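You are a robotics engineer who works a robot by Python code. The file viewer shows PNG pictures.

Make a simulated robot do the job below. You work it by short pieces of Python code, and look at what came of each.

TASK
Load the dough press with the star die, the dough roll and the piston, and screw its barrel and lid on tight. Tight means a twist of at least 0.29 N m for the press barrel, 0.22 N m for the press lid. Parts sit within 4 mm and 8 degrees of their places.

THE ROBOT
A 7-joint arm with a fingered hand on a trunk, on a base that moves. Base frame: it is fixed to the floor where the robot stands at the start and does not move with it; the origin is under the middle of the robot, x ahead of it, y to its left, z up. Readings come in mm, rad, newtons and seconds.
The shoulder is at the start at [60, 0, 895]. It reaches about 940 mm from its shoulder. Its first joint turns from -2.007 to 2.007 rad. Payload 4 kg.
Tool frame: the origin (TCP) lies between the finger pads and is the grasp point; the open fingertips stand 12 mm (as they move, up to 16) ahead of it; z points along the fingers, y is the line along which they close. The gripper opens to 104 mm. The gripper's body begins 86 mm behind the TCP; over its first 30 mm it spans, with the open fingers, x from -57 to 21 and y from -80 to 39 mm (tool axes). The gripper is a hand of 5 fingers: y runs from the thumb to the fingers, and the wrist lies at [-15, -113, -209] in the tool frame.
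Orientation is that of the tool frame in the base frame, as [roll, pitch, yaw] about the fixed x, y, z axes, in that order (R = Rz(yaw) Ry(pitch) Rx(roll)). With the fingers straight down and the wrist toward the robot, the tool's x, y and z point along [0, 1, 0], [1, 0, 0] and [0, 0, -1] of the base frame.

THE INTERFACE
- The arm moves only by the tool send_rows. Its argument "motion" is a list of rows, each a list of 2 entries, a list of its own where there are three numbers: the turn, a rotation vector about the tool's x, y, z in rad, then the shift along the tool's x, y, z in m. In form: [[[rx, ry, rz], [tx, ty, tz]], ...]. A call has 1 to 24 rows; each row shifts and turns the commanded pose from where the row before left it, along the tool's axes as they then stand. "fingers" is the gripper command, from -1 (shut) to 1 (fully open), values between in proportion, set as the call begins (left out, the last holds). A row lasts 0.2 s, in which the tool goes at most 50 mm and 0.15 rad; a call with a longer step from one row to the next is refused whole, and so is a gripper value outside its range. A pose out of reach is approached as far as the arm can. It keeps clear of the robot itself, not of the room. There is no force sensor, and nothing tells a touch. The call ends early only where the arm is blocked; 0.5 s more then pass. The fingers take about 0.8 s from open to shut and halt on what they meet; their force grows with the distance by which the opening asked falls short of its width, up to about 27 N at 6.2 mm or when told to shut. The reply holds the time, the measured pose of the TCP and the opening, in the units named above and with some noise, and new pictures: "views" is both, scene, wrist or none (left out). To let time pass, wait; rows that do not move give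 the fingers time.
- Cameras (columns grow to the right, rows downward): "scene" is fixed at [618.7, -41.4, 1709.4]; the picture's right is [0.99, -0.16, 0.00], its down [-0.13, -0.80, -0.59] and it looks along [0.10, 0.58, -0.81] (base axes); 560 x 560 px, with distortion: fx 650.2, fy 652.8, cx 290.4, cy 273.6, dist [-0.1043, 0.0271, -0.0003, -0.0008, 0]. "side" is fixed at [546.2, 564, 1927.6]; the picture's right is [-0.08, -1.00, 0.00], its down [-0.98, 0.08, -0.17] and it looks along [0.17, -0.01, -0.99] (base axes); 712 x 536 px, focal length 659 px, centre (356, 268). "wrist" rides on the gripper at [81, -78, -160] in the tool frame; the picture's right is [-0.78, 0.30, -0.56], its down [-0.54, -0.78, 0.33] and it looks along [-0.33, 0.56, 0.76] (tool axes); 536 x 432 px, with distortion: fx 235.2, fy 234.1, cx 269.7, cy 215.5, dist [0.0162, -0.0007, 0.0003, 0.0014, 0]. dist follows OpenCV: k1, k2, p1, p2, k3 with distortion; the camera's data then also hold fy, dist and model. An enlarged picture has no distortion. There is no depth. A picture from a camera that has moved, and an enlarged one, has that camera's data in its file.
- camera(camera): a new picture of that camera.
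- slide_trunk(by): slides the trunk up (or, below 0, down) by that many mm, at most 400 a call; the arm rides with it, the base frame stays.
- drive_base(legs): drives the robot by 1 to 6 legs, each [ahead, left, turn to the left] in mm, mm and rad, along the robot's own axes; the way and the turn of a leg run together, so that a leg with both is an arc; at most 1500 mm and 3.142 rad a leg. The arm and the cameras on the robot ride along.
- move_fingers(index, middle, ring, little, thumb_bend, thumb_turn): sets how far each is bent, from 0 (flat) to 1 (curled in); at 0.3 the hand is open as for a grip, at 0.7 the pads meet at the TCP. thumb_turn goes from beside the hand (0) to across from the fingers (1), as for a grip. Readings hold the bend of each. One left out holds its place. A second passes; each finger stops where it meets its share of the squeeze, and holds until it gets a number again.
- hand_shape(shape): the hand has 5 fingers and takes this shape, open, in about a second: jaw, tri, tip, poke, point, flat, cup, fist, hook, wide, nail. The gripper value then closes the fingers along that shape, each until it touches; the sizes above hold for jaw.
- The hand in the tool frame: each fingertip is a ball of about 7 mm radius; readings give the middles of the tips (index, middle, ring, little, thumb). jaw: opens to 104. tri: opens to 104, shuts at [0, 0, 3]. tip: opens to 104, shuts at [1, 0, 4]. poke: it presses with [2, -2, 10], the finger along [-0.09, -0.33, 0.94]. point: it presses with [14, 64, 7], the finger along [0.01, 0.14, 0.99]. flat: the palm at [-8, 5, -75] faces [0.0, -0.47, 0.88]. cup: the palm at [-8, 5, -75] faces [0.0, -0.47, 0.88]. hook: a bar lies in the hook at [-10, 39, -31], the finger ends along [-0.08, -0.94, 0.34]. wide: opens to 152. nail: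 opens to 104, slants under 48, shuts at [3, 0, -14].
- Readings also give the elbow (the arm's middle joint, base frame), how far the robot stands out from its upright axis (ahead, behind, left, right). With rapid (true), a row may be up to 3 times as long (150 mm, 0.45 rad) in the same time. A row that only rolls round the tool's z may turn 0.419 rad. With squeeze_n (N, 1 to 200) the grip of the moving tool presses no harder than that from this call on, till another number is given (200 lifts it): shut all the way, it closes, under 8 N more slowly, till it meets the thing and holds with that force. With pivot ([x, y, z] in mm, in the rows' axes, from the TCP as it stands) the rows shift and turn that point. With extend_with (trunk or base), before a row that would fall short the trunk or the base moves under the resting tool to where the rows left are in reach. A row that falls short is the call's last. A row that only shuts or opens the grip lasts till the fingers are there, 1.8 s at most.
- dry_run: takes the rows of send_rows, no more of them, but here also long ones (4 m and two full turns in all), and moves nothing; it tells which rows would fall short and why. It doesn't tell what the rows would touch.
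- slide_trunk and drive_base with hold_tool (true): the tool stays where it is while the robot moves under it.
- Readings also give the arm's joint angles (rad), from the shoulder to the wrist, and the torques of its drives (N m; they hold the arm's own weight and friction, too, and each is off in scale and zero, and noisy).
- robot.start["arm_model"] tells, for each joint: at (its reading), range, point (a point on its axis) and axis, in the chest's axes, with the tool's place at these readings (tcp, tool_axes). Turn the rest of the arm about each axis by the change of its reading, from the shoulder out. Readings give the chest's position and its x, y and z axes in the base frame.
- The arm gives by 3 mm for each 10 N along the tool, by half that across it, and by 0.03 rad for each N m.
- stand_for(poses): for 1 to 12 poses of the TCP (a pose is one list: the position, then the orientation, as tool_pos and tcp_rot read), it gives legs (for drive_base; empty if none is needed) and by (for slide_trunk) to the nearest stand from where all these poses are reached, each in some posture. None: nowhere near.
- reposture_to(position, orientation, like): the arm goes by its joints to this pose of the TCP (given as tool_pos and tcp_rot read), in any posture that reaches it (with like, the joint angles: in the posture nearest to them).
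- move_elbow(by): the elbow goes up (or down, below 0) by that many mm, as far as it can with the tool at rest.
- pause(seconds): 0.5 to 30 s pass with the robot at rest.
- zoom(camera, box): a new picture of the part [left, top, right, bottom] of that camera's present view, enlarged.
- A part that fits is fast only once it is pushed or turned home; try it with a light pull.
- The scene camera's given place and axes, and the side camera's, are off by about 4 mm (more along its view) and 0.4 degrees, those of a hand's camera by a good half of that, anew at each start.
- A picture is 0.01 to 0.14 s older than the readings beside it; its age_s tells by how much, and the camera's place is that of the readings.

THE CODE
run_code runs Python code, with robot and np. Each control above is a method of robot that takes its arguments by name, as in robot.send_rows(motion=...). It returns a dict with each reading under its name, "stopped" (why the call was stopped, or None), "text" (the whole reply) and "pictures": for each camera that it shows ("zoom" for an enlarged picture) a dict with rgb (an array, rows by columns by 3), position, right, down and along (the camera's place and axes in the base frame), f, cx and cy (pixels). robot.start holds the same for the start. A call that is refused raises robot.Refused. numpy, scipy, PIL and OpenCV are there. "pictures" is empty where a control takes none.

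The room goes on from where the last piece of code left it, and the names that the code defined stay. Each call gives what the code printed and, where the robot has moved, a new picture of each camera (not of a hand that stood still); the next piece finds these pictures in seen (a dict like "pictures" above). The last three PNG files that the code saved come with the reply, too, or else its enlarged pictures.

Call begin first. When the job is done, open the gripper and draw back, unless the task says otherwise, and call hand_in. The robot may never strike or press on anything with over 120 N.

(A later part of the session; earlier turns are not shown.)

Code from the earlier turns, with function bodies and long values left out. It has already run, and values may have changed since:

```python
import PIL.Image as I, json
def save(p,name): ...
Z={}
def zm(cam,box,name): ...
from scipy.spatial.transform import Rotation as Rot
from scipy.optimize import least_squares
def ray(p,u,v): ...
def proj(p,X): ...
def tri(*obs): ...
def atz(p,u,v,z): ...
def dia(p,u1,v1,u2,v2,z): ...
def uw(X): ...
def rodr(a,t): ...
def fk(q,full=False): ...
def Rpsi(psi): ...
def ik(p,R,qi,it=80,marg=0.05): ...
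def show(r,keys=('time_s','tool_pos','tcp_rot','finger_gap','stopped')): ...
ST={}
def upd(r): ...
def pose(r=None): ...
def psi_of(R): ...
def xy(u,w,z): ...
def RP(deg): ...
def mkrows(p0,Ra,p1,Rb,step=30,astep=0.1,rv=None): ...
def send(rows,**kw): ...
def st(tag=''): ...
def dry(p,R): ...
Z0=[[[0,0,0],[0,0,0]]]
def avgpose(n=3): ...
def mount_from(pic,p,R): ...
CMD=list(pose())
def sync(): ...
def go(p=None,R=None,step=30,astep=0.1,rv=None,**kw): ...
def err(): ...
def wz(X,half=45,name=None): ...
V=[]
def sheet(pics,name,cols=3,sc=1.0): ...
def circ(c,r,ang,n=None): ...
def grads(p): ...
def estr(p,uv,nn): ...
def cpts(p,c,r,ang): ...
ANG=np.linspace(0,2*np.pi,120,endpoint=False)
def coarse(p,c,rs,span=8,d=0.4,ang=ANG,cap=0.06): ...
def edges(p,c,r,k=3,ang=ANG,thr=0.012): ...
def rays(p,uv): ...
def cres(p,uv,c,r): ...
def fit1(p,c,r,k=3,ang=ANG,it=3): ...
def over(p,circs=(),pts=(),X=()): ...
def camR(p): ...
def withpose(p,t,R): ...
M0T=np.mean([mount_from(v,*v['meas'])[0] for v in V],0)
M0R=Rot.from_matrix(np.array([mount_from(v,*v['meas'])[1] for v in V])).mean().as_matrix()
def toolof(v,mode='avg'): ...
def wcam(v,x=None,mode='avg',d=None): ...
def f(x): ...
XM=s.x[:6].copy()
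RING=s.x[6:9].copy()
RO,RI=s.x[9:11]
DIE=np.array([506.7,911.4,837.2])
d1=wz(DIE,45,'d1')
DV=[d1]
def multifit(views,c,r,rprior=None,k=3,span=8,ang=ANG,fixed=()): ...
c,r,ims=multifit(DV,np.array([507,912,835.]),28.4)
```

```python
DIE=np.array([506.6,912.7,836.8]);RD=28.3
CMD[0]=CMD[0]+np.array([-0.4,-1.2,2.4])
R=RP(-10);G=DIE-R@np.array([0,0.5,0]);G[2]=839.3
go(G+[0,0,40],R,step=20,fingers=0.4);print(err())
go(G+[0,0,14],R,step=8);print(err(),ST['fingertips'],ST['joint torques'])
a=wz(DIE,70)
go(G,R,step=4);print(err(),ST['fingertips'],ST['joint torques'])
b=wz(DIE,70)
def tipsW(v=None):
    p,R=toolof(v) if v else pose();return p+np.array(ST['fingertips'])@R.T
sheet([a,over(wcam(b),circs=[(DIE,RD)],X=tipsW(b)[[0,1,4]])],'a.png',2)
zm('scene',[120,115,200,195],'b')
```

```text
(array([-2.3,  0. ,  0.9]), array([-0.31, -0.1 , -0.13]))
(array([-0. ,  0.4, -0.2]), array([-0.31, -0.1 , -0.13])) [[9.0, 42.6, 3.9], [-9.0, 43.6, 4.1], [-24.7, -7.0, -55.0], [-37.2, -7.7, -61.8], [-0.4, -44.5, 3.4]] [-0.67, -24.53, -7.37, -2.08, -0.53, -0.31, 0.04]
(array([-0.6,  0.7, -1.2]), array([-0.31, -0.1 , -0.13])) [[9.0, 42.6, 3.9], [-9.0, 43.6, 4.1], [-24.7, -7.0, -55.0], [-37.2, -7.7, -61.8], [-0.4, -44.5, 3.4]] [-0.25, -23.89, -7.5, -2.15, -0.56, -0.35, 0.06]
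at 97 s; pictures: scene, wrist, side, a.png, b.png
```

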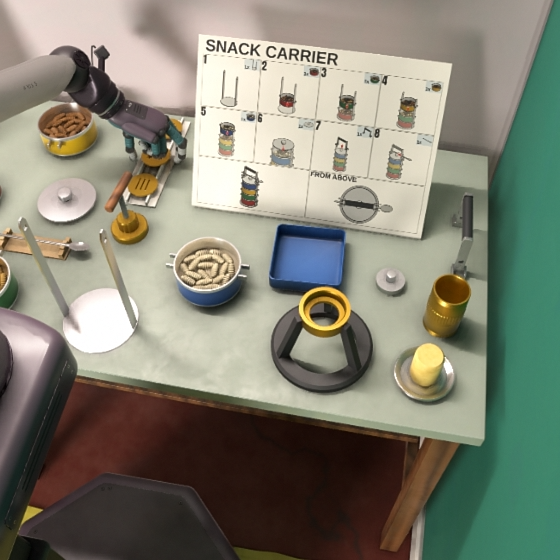

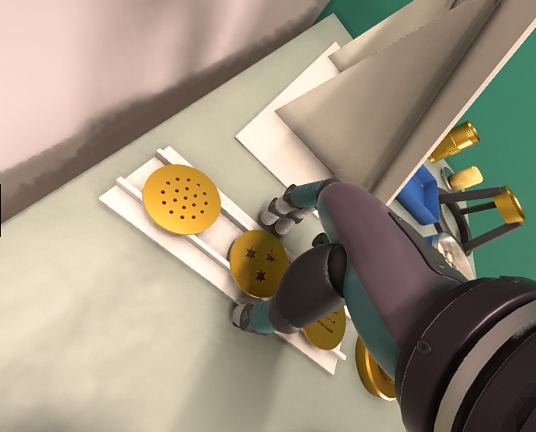

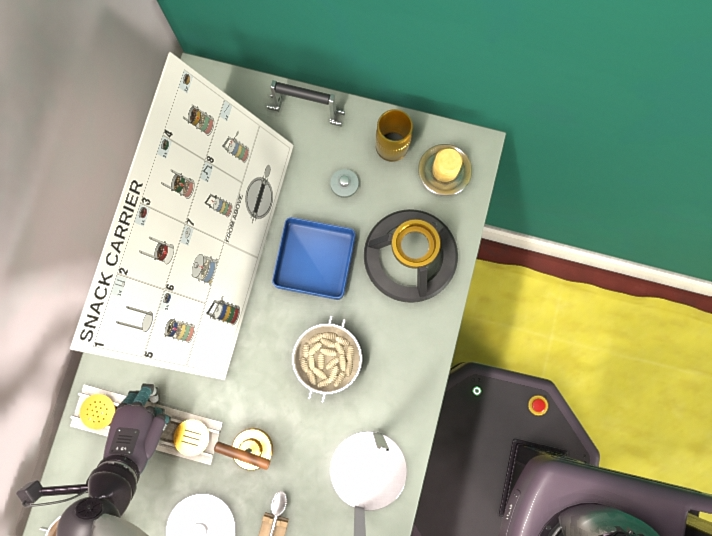

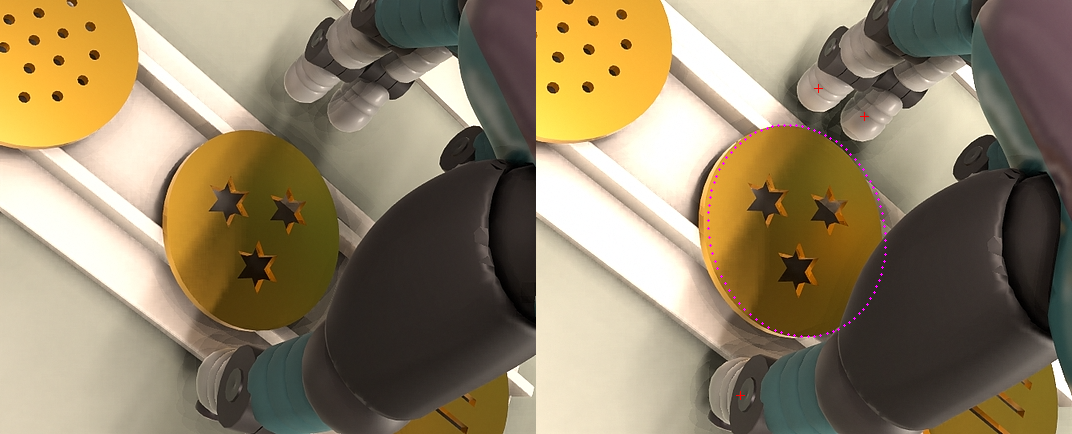

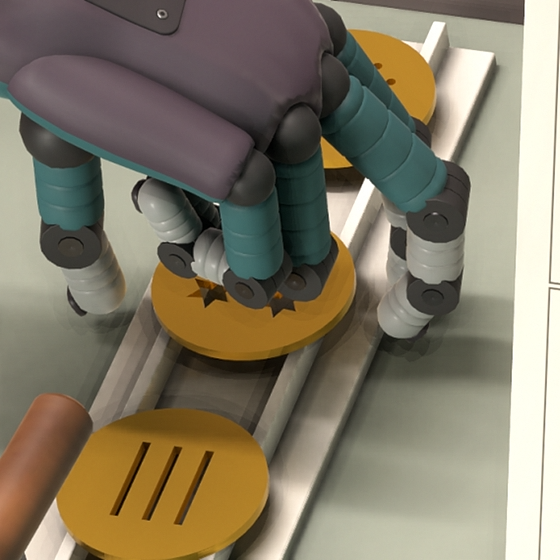

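```python
def tcam(v):  # camera in the tool frame, with z flipped (x, -y, -z) so that circles stay 'horizontal'
    F=np.diag([1.,-1,-1]);return withpose(v,F@(M0T+XM[:3]),F@Rot.from_rotvec(XM[3:6]).as_matrix()@M0R)
def intool(v,c,r,span=4,k=3,ang=ANG):
    q=tcam(v);c=np.array(c,float)*[1,-1,-1];cc=coarse(q,c,[r],span,0.4,ang);a=fit1(q,cc,r,k,ang)
    o=np.array(q['position']);c2=o+(a[0]-o)*r/a[1]
    print('in tool',(c2*[1,-1,-1]).round(2),'at given z',(a[0]*[1,-1,-1]).round(2),'r %.2f n %d sd %.2f'%(a[1],len(a[2]),a[3]))
    return c2*[1,-1,-1],over(q,pts=a[2])
c,im=intool(b,[0,0.5,2.5],RD)
c,im2=intool(a,[0,0.5,16.5],RD)
sheet([im,im2],'a.png',2)
```

```text
in tool [0.27 0.27 2.59] at given z [0.32 0.22 2.5 ] r 28.28 n 86 sd 0.09
in tool [ 2.25 -1.47 13.99] at given z [ 1.12 -0.4  16.5 ] r 28.70 n 89 sd 0.20
at 97 s; pictures: a.png
```

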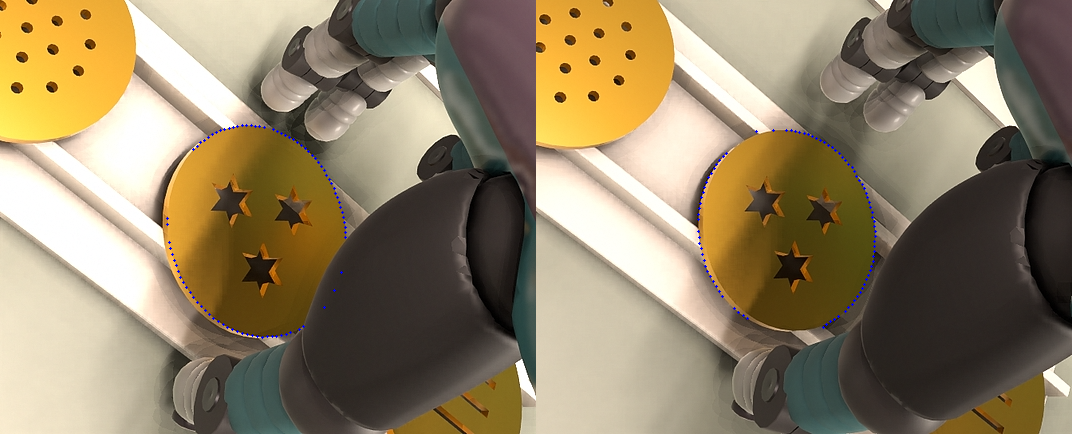

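```python
r=send(Z0*2,fingers=0.22,squeeze_n=7);print(r['finger_gap'],r['fingertips'])
r=send(Z0*6,fingers=-1,squeeze_n=7);print(r['finger_gap'],r['fingertips'],r['bend'])
a=wz(DIE,60)
go(G+[0,0,12],step=3);print(ST['finger_gap'],ST['fingertips'])
b=wz(DIE+[0,0,12],60)
c,im=intool(a,[0,0.5,2.5],RD)
c,im2=intool(b,[0,0.5,2.5],RD)
sheet([im,im2],'a.png',2);zm('scene',[120,115,200,195],'b')
```

```text
63.3 [[9.7, 38.4, 4.1], [-8.7, 37.4, 3.4], [-24.7, -7.0, -55.0], [-37.2, -7.7, -61.8], [0.3, -39.5, 3.1]]
50.1 [[9.3, 31.5, 3.5], [-9.1, 30.8, 4.1], [-25.1, -6.1, -64.2], [-37.8, -6.0, -69.8], [-0.4, -35.5, 3.6]] [0.51, 0.52, 1.0, 1.0, 0.51, 1.0]
49.9 [[9.3, 31.5, 3.5], [-9.1, 30.8, 4.1], [-24.3, -4.1, -65.6], [-37.8, -6.0, -69.8], [-0.4, -35.5, 3.6]]
in tool [ 0.18 -0.45  2.76] at given z [ 0.31 -0.57  2.5 ] r 28.26 n 77 sd 0.14
in tool [ 0.03 -0.41  2.81] at given z [ 0.19 -0.55  2.5 ] r 28.25 n 80 sd 0.12
at 103 s; pictures: scene, wrist, side, a.png, b.png
```

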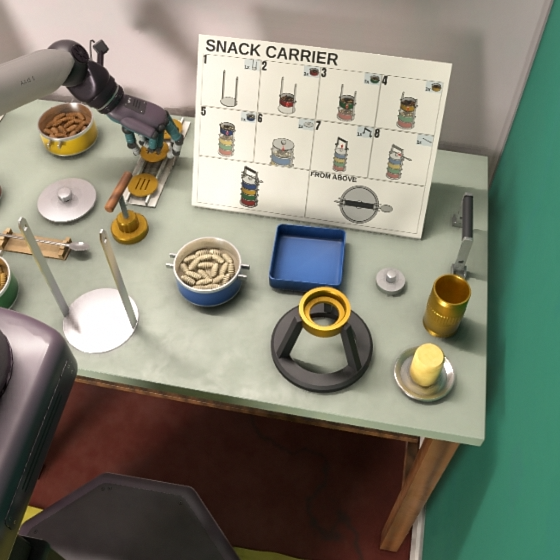

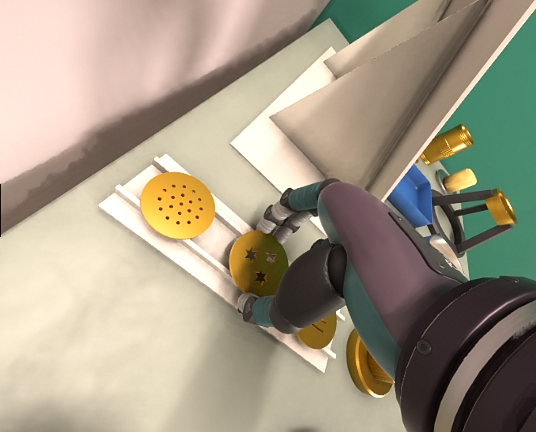

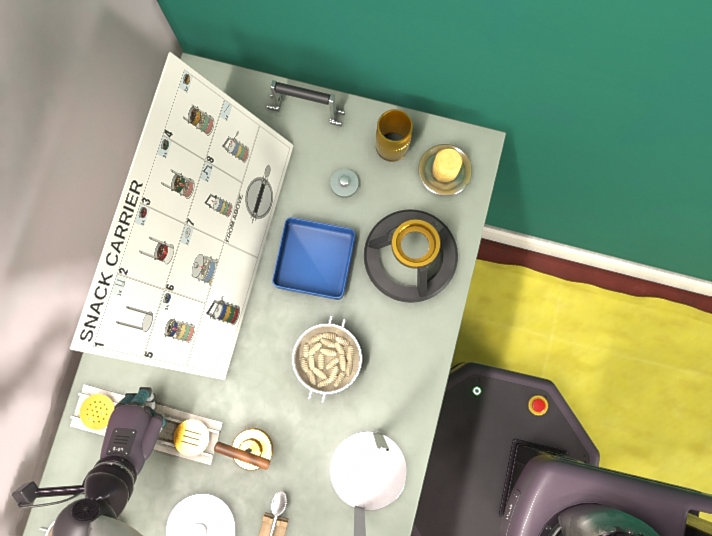

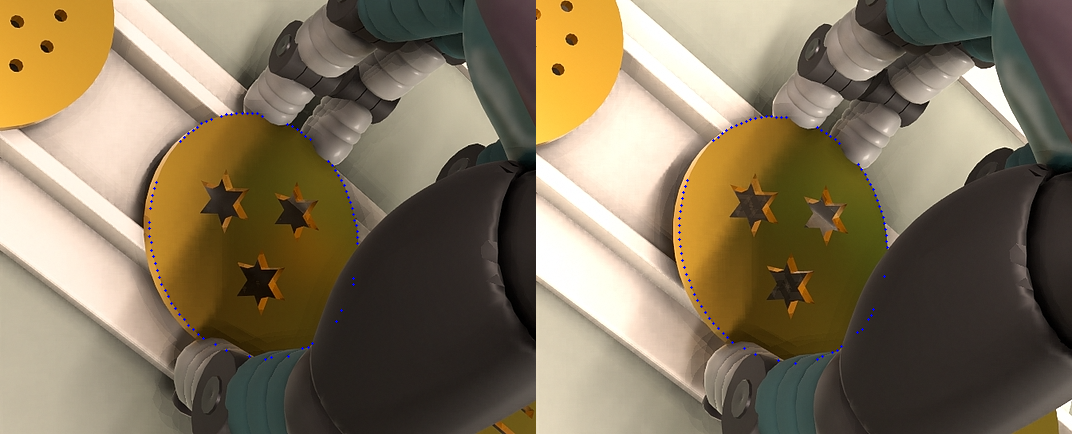

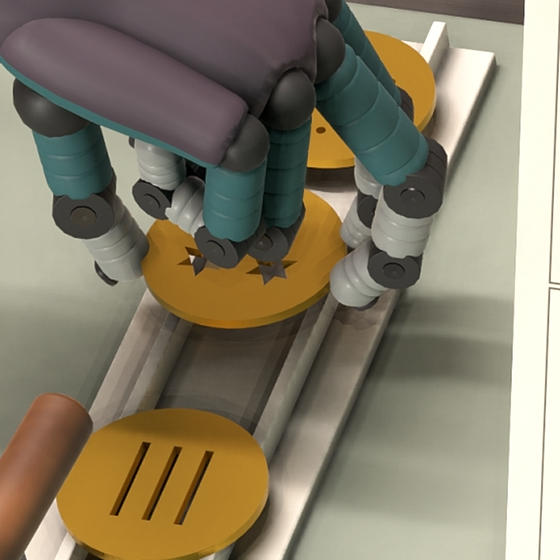

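```python
go(G+[0,0,60],step=10)
go(xy(170,990,1130),step=25)
go(xy(520,720,1130),10,step=25);st()
go(RING+[0,0,45],10,step=20);st();print(err())
a=wz(RING+[0,0,25],70)
c,im=intool(a,[0,-0.5,2.8],RD)
sheet([over(wcam(a),circs=[(RING,RO)]),im],'a.png',2)
```

```text
t 111.8 p [ 722.8  514.5 1129.4] uw [517.8 720.5] psi 9.7 tilt [ 0.31 -0.24] gap 49.8 elb [ 171.7  539.1 1549.4] q [-0.16  0.43 -1.06  2.06  0.64  0.27 -0.22]
 t 114.1 p [748.  455.9 974.3] uw [560.5 673.2] psi 9.8 tilt [-0.2   0.26] gap 49.8 elb [ 381.9  507.2 1506.4] q [ 1.03  0.67  0.12  2.11  0.5  -0.31 -0.4 ]
(array([-0.8,  0.1, -1. ]), array([ 0.26,  0.2 , -0.19]))
in tool [ 0.43 -0.88  2.25] at given z [ 0.16 -0.63  2.8 ] r 28.39 n 58 sd 0.13
at 114 s; pictures: scene, wrist, side, a.png
```

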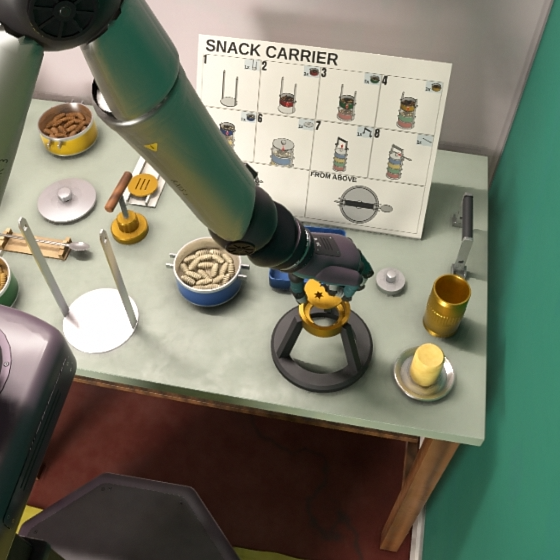

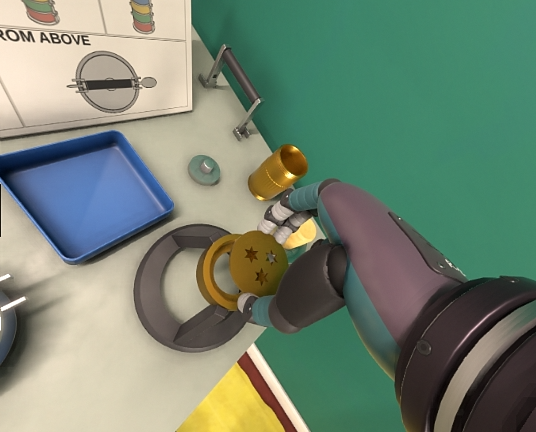

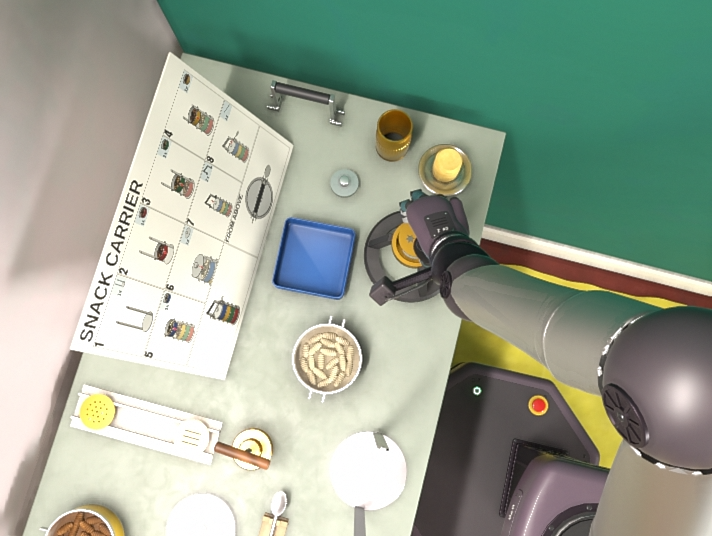

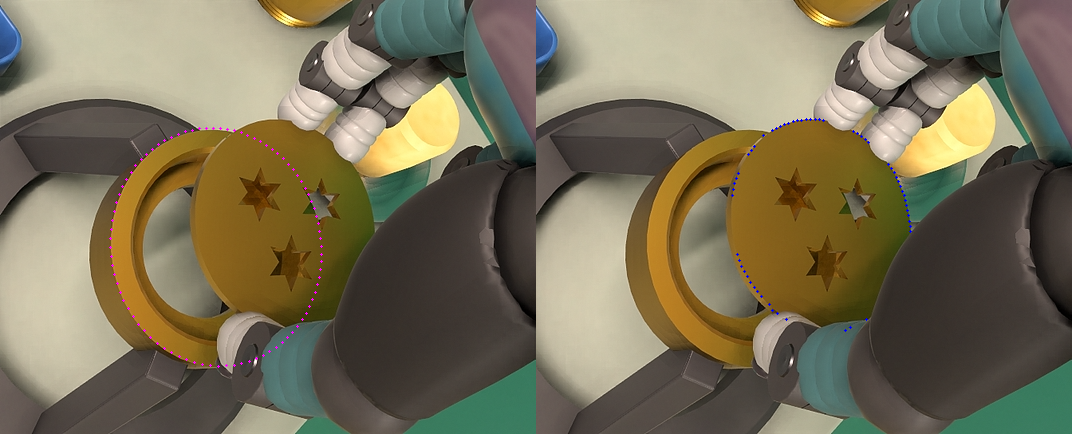

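```python
for v in (V[0],V[2],V[3]):
    q=wcam(v);c0=fit1(q,coarse(q,RING,[RO,RI],2,0.4),RO)[0]
    best=[]
    for dz in np.arange(0.5,18,0.25):
        for rr in np.arange(20,30.6,0.1):
            uv,nn=cpts(q,c0-[0,0,dz],rr,ANG);best.append((np.minimum(estr(q,uv,nn),0.05).mean(),dz,rr))
    best.sort(reverse=True);out=[]
    for s_,dz,rr in best:
        if all(abs(dz-o[1])>2 or abs(rr-o[2])>1.5 for o in out): out.append((round(s_,3),dz,round(rr,1)))
        if len(out)>4:break
    print(out)
DT=np.array([0.15,-0.55,2.7])
R=RP(10);P=RING-R@(DT*[1,1,0]);P[2]=RING[2]+18
go(P,R,step=6);print(err())
a=wz(RING+[0,0,8],60)
def intool2(v,c,rs,span=3,k=2.5,ang=ANG):
    q=tcam(v);c=np.array(c,float)*[1,-1,-1];c=coarse(q,c,rs,span,0.3,ang)
    for it in range(4):
        es=[edges(q,c,r,k,ang) for r in rs]
        s=least_squares(lambda x:np.concatenate([cres(q,e,x,r) for e,r in zip(es,rs)]),c,loss='cauchy',f_scale=0.1);c=s.x
    good=np.abs(s.fun)<0.3
    print('in tool',(c*[1,-1,-1]).round(2),'n',good.sum(),'sd %.2f'%s.fun[good].std())
    return c*[1,-1,-1],over(q,pts=np.concatenate(es)[good])
cr,im=intool2(a,[0.15,-0.55,18],[RO,RI]);cd,im2=intool2(a,DT,[RD],1)
sheet([im,im2],'a.png',2);zm('scene',[285,265,365,345],'b')
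```

```text
[(np.float64(0.05), np.float64(17.25), np.float64(21.2)), (np.float64(0.05), np.float64(13.5), np.float64(21.8)), (np.float64(0.05), np.float64(2.5), np.float64(29.6)), (np.float64(0.048), np.float64(8.75), np.float64(27.9)), (np.float64(0.045), np.float64(6.5), np.float64(27.4))]
[(np.float64(0.05), np.float64(17.25), np.float64(21.2)), (np.float64(0.05), np.float64(14.25), np.float64(22.1)), (np.float64(0.05), np.float64(2.5), np.float64(29.2)), (np.float64(0.047), np.float64(8.0), np.float64(28.4)), (np.float64(0.043), np.float64(12.0), np.float64(21.8))]
[(np.float64(0.05), np.float64(17.25), np.float64(21.0)), (np.float64(0.049), np.float64(2.0), np.float64(29.3)), (np.float64(0.049), np.float64(14.25), np.float64(22.2)), (np.float64(0.045), np.float64(8.0), np.float64(27.9)), (np.float64(0.041), np.float64(6.0), np.float64(24.6))]
(array([-1.7, -1.2, -1.3]), array([ 0.14,  0.18, -0.19]))
in tool [ 0.76  0.67 17.07] n 103 sd 0.10
in tool [ 0.57 -0.88  2.  ] n 61 sd 0.13
at 116 s; pictures: scene, wrist, side, a.png, b.png
```

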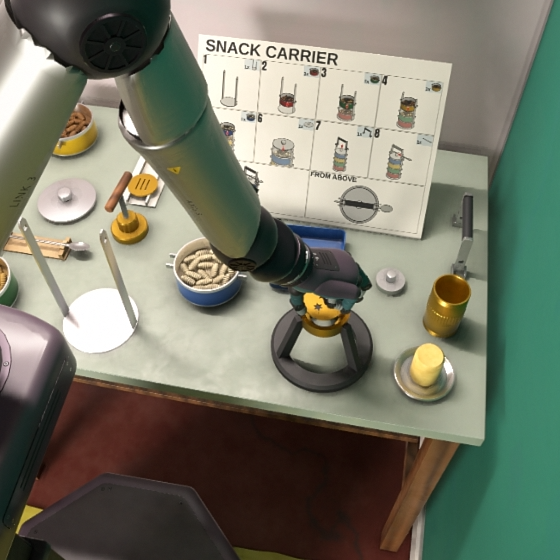

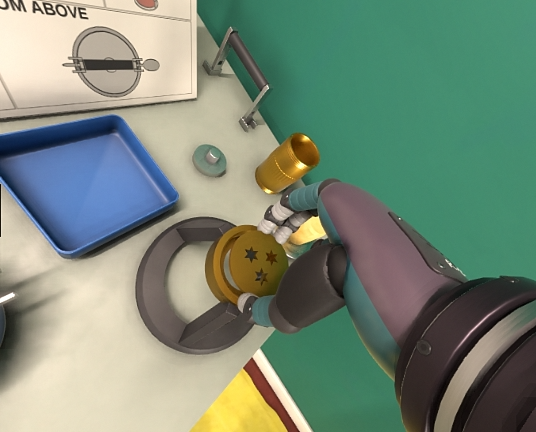

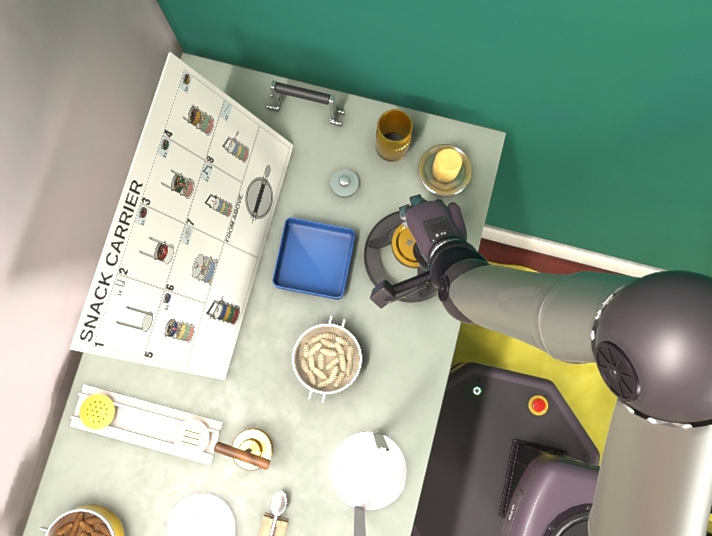

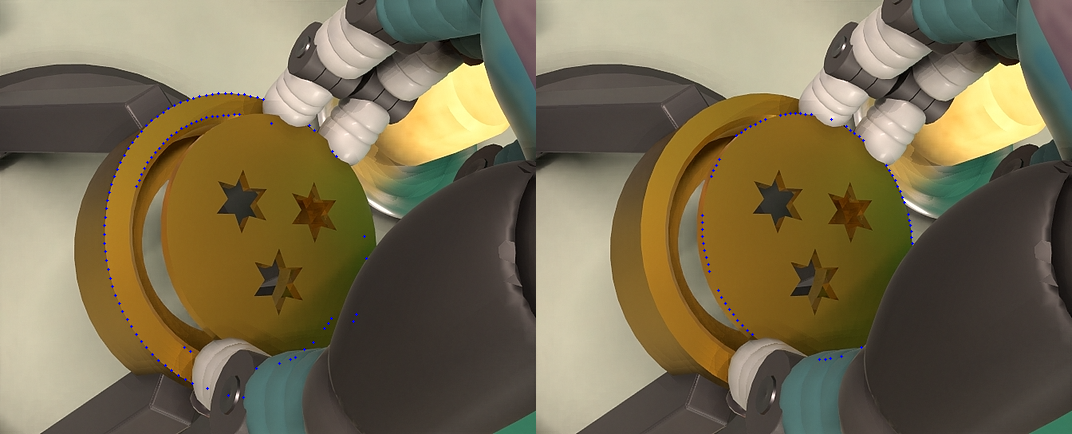

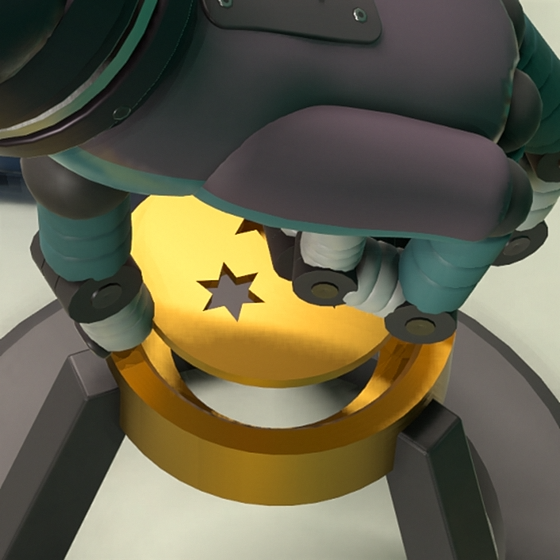

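```python
def rel(d,**kw): return go(CMD[0]+CMD[1]@np.array(d,float),**kw)
rel([0.55,1.2,5.0],step=2,squeeze_n=4);print(err(),ST['fingertips'],ST['finger_gap'])
a=wz(RING+[0,0,5],55)
cr,im=intool2(a,[0.2,-0.5,12],[RO,RI],2);cd,im2=intool2(a,DT,[RD],1)
sheet([im,im2],'a.png',2);zm('scene',[290,275,360,345],'b')
```

```text
(array([-2.3, -0.3, -1.3]), array([ 0.14,  0.18, -0.19])) [[9.3, 31.5, 3.5], [-7.5, 31.1, 3.8], [-25.3, -4.7, -62.7], [-37.2, -6.4, -69.3], [-1.2, -35.6, 3.2]] 50.9
in tool [ 0.1  -0.65 11.92] n 105 sd 0.10
in tool [ 0.47 -1.8   0.82] n 66 sd 0.12
at 117 s; pictures: scene, wrist, side, a.png, b.png
```

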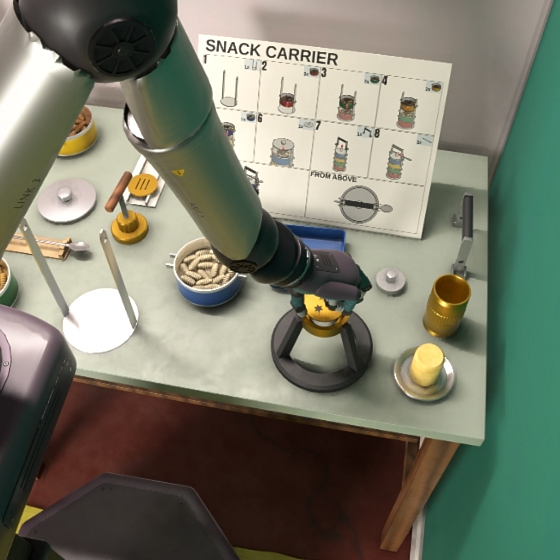

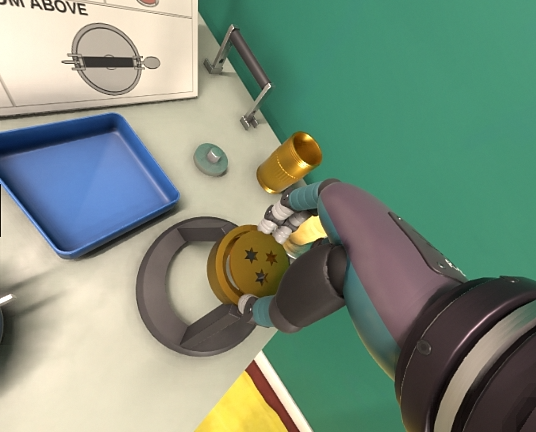

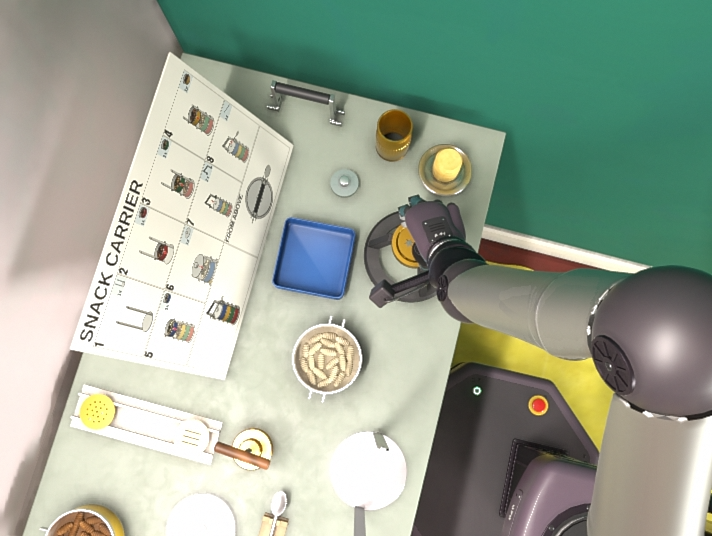

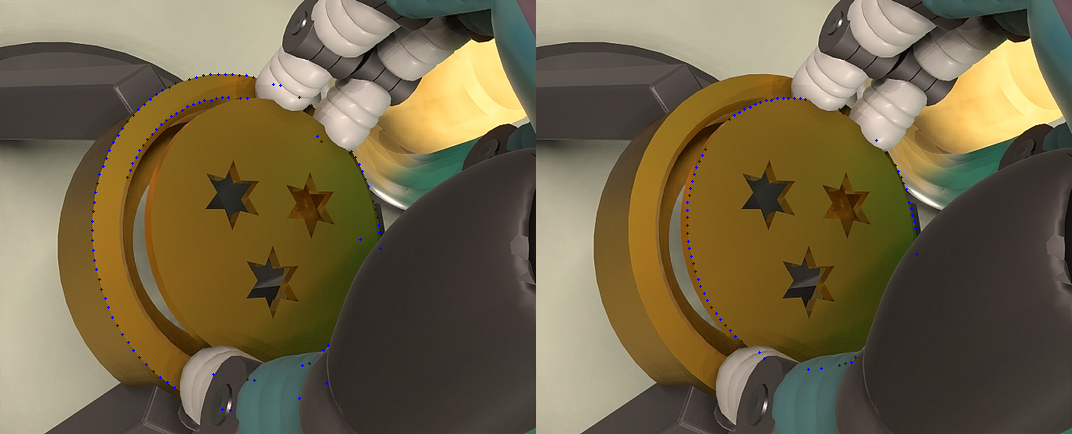

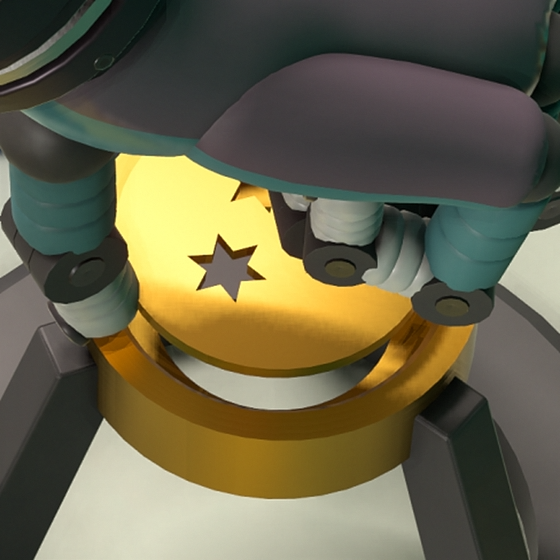

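```python
r=send(Z0*5,fingers=0.25);print(r['finger_gap'],r['fingertips'])
a=wz(RING,55)
rel([0,0,-40],step=8)
b=wz(RING,55)
sheet([a,b],'a.png',2);zm('scene',[290,275,360,345],'b')
```

```text
67.6 [[9.1, 38.7, 3.6], [-8.2, 40.0, 3.6], [-24.1, -7.0, -55.7], [-35.9, -7.9, -62.1], [0.4, -39.9, 2.6]]
at 120 s; pictures: scene, wrist, side, a.png, b.png
```

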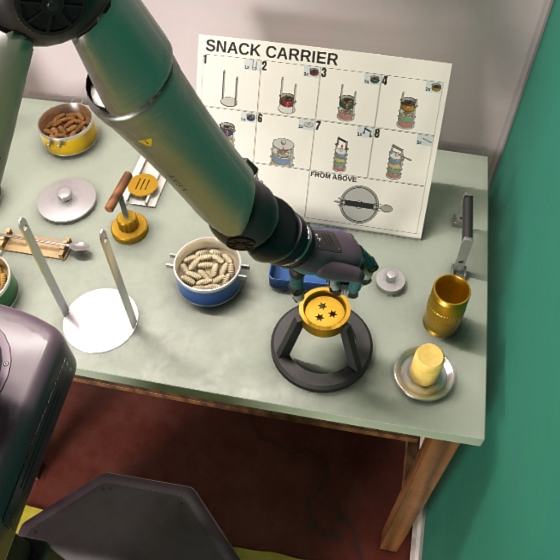

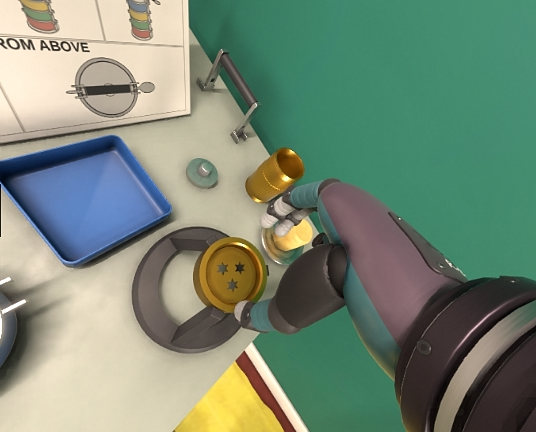

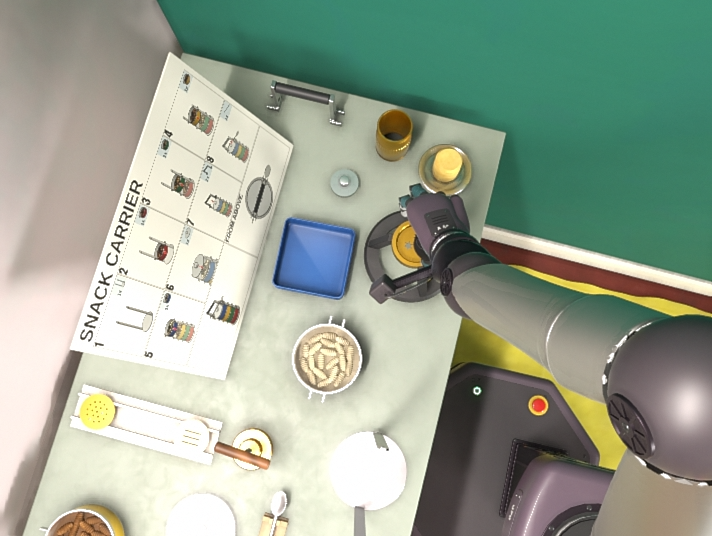

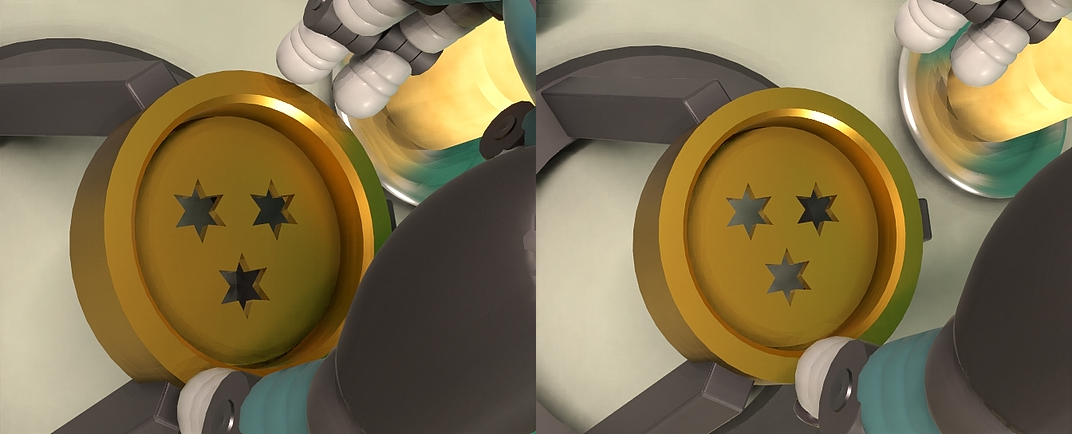

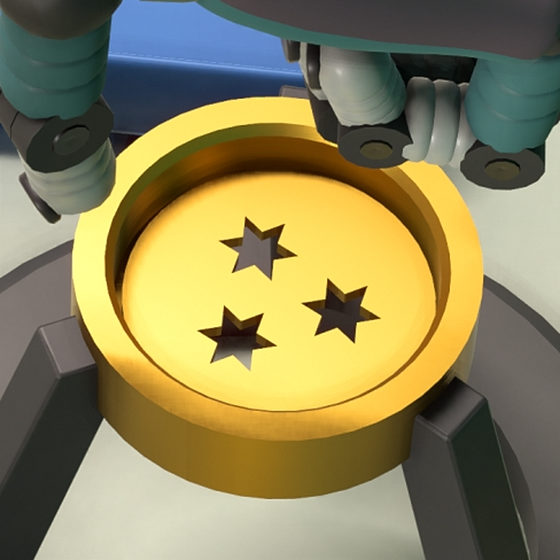

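```python
zs=robot.zoom(camera='scene',box=[290,275,360,345])['pictures']['zoom']
# local shift of the fixed cameras so that they agree with the ring's place
def shifted(p,d): q=dict(p);q['position']=np.array(p['position'])+d;return q
def localcal(p,c,rs):
    cc=coarse(p,c,rs,8,0.5);a=fit1(p,cc,rs[0]);return c-a[0],a[1]
dsc,r_=localcal(Z['c_stand'],RING,[RO,RI]);dsd,r2=localcal(Z['s_stand'],RING,[RO,RI]);print(dsc,r_,dsd,r2)
q=wcam(b);qs=shifted(zs,dsc)
for w_,s_ in (((212,211),(258,248)),((281,209),(342,311)),((252,277),(237,338))):
    print([tri((q,*w_),(qs,*s2)) for s2 in ((258,248),(342,311),(237,338))])
BAR=np.array([948,468.5,913.5])
go(RING+[0,0,90],10,fingers=0.6)
BV=[]
for uu,ww,z,psi in ((700,720,1000,10),(725,740,985,40),(700,760,1000,-25),(690,740,1000,80)):
    go(xy(uu,ww,z),psi,step=25);BV.append(wz(BAR-[0,0,20],55));print(err(),uw(ST['elbow']))
sheet([over(wcam(v),circs=[(BAR,28.7)]) for v in BV],'a.png',2,0.9)
```

```text
[-1.092  1.439  0.   ] 36.849524751327635 [3.98  1.667 0.   ] 37.03561497591128
[(array([747.7, 466.8, 919.2]), [0.3, 0.3]), (array([759.8, 462.1, 898.5]), [4.3, 4.3]), (array([748.4, 461.4, 901.9]), [5.4, 5.4])]
[(array([748.1, 456.4, 937.8]), [3.3, 3.3]), (array([760.1, 451. , 919.1]), [0.3, 0.3]), (array([748.7, 450.5, 922.7]), [9.1, 9.1])]
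[(array([739.8, 454.1, 936. ]), [5.4, 5.4]), (array([750.8, 448.4, 918. ]), [9.8, 9.8]), (array([740.3, 448.2, 919.5]), [0.2, 0.2])]
(array([-1. , -0.1, -2.6]), array([ 0.1 ,  0.11, -0.13])) [ 400.3  552.9 1471.3]
(array([ 0.5, -0.2,  0.1]), array([0.04, 0.31, 0.12])) [ 480.7  465.4 1426. ]
(array([ 0.3,  0.6, -2.6]), array([-0.08, -0.44, -0.03])) [ 277.3  707.3 1360.6]
(array([-1.1, -1.2, -2. ]), array([-0.17, -0.09, -0.  ])) [ 507.8  424.4 1391.2]
at 132 s; pictures: scene, wrist, side, a.png
```

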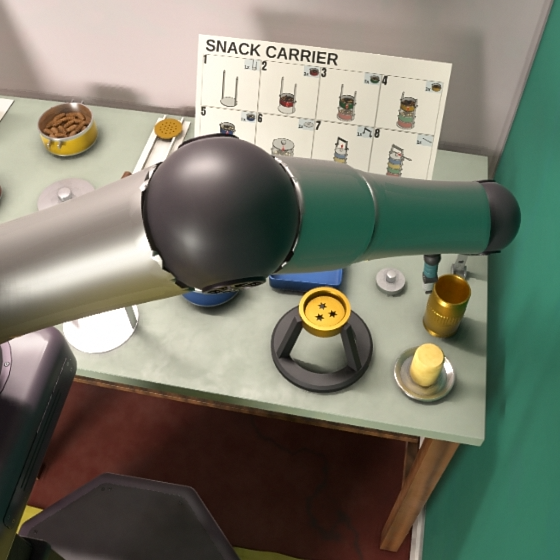

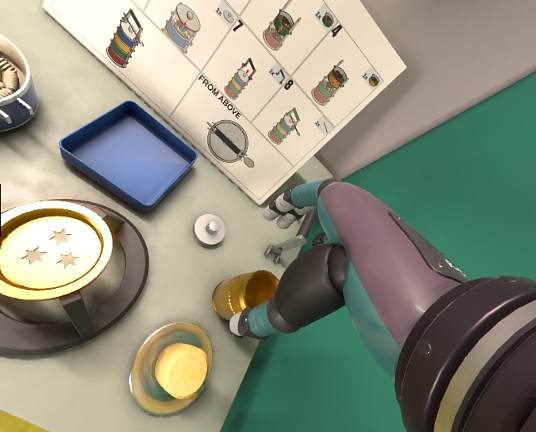

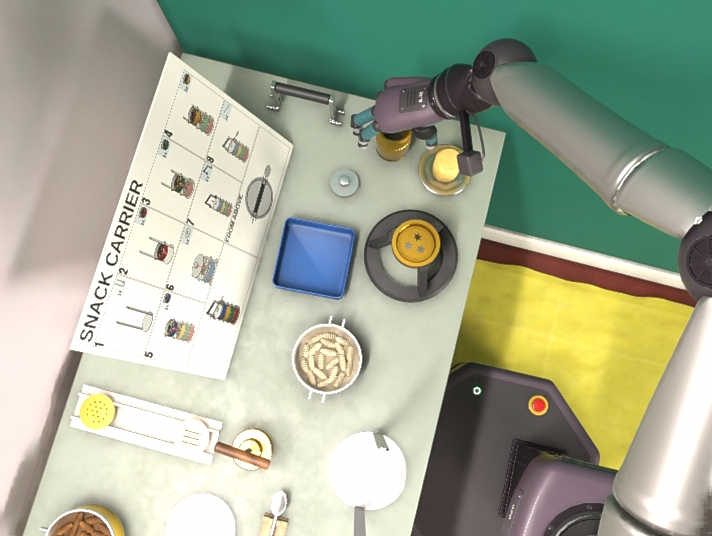

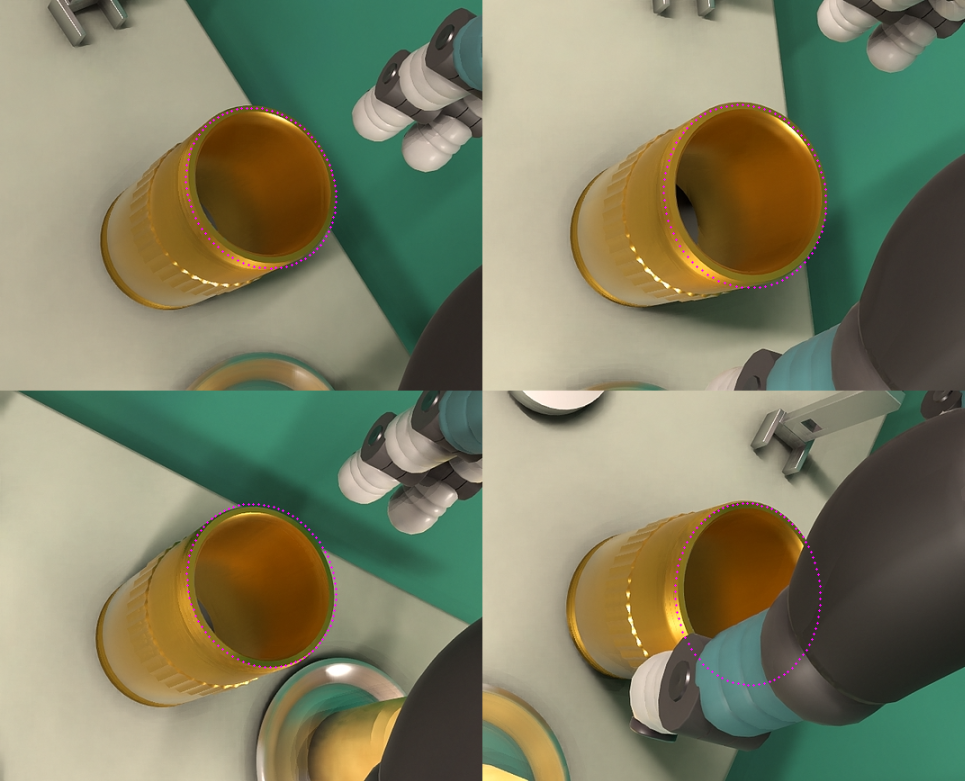

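```python
c,r,ims=multifit(BV[:3],np.array([947.3,468.8,913.5]),25.8,k=2,span=2)
sheet(ims,'a.png',3,0.8)
print(tri((shifted(Z['c_barrel'],dsc),339.5,176),(shifted(Z['s_barrel'],dsd),195,138)))
BAR=c;RBI=r
q=shifted(Z['c_barrel'],dsc);cc=fit1(q,coarse(q,BAR,[RBI],4,0.4),RBI,2)[0];print(cc)
for zz in (0,-8,-30,-50,-85,-93): print(zz,proj(q,cc+[0,0,zz]-28.8*np.array([.54,.84,0])))
I.fromarray(over(q,circs=[(cc,RBI),(cc-[0,0,93],28.8),(cc-[0,0,40],29.5)])).save('b.png')
```

```text
[949.398 468.972 913.5  ] 26.13 107 0.12
   [949.469 469.278 913.5  ] 26.15 113 0.12
   [947.455 468.777 913.5  ] 26.1 112 0.12
fit [947.26  469.776 916.555  25.795] +- [0.488 0.323 0.921 0.097]
(array([948.1, 468.5, 912.2]), [0.1, 0.1])
[946.118 466.434 916.555]
0 [[313.301 247.707]]
-8 [[308.009 262.69 ]]
-30 [[293.816 302.87 ]]
-50 [[281.355 338.149]]
-85 [[260.496 397.202]]
-93 [[255.889 410.243]]
at 132 s; pictures: a.png, b.png
```

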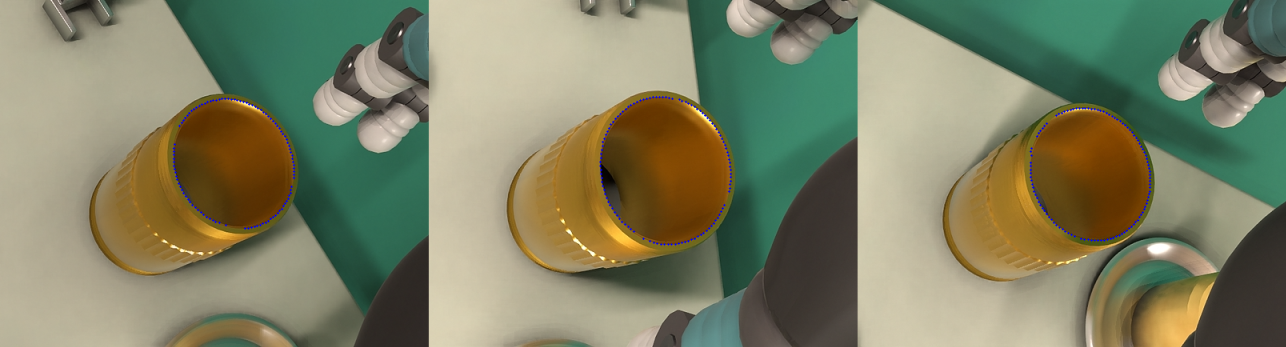

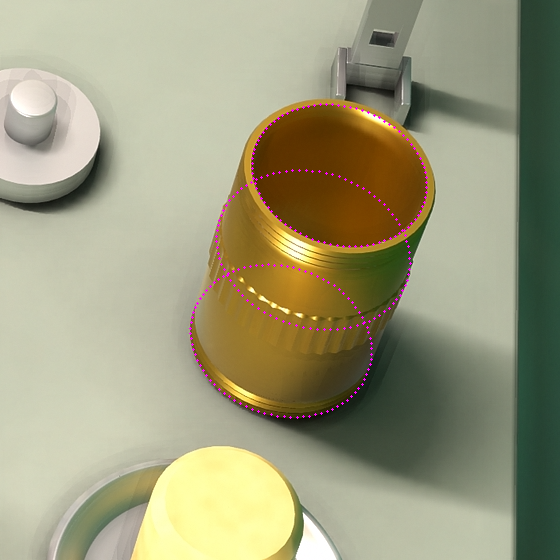

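```python
pt,Rt=toolof(b)
def onx(p,u,v,x,pt,Rt):
    o,d=ray(p,u,v);o=Rt.T@(o-pt);d=Rt.T@d;return (o+d*(x-o[0])/d[0]).round(1)
for x in (-45,-50): print(onx(qs,503,170,x,pt,Rt),onx(qs,375,148,x,pt,Rt))
go(xy(600,650,1060),-19,step=25,fingers=0.45)
z1=zm('scene',[290,170,430,310],'a');z2=wz(CMD[0]+[0,0,30],80,'b');st()
```

```text
[-45.   17.7 -31.4] [-45.   -5.8 -49. ]
[-50.   14.9 -39.8] [-50.   -8.3 -57.1]
 t 136.0 p [ 777.3  421.7 1057.8] uw [599.3 650.3] psi -19.1 tilt [ 0.19 -0.07] gap 77.9 elb [ 208.1  639.7 1479.7] q [ 0.07  0.78 -1.05  2.01  0.93  0.25 -0.06]
at 136 s; pictures: scene, wrist, side, a.png, b.png
```

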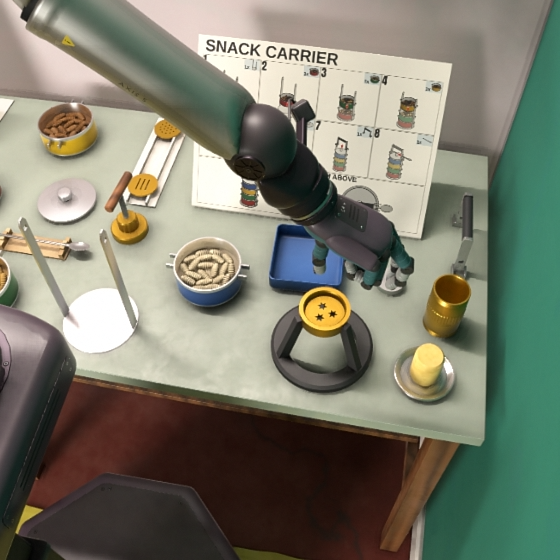

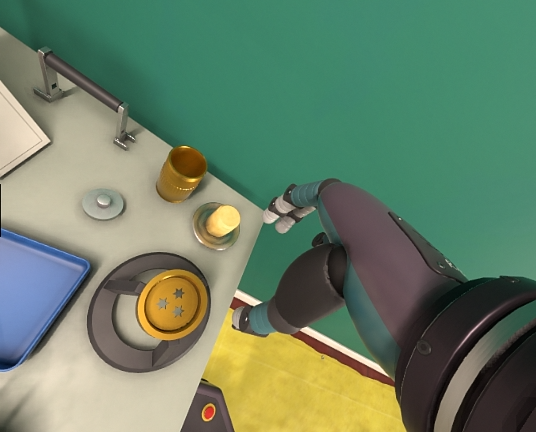

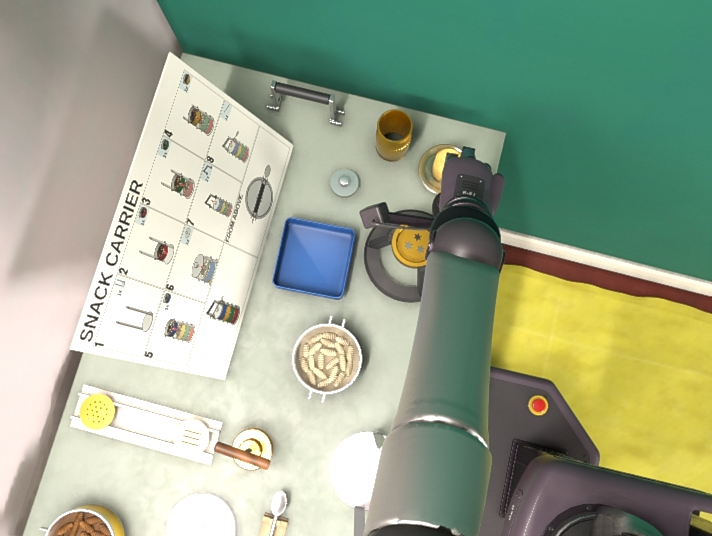

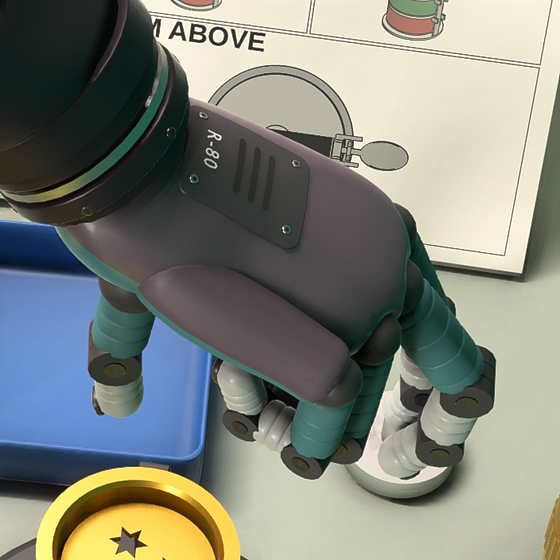

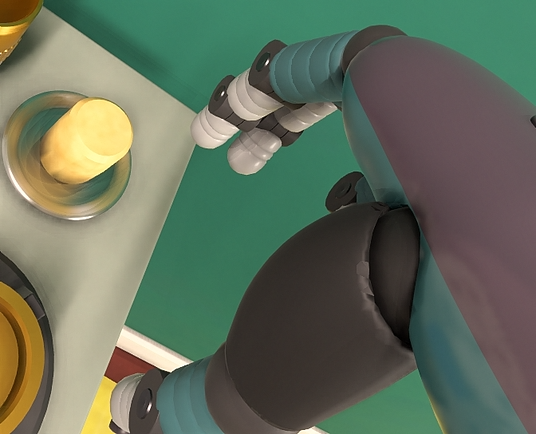

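```python
pt,Rt=toolof(z2)
print(onx(wcam(z2),346,188,-19,pt,Rt),onx(shifted(z1,dsc),347,452,-35,pt,Rt))
CMD[0]=CMD[0]+[-0.5,-0.3,-1.6]
BAR=np.array([947.6,469.4,915.]);R=RP(30)
go(BAR+[-25,-10,110],R,step=25,fingers=0.55)
go(BAR+[0,0,30],R,step=15);print(err())
a=wz(BAR,55);c,im=intool2(a,[0,0,30],[RBI],3,2)
I.fromarray(im).save('a.png')
```

```text
[-19.   22.5 -39.6] [-35.   25.7 -29.7]
(array([-1.5,  0.1, -0.9]), array([ 0.03,  0.06, -0.02]))
in tool [-2.35 -3.03 29.57] n 25 sd 0.13
at 141 s; pictures: scene, wrist, side, a.png
```

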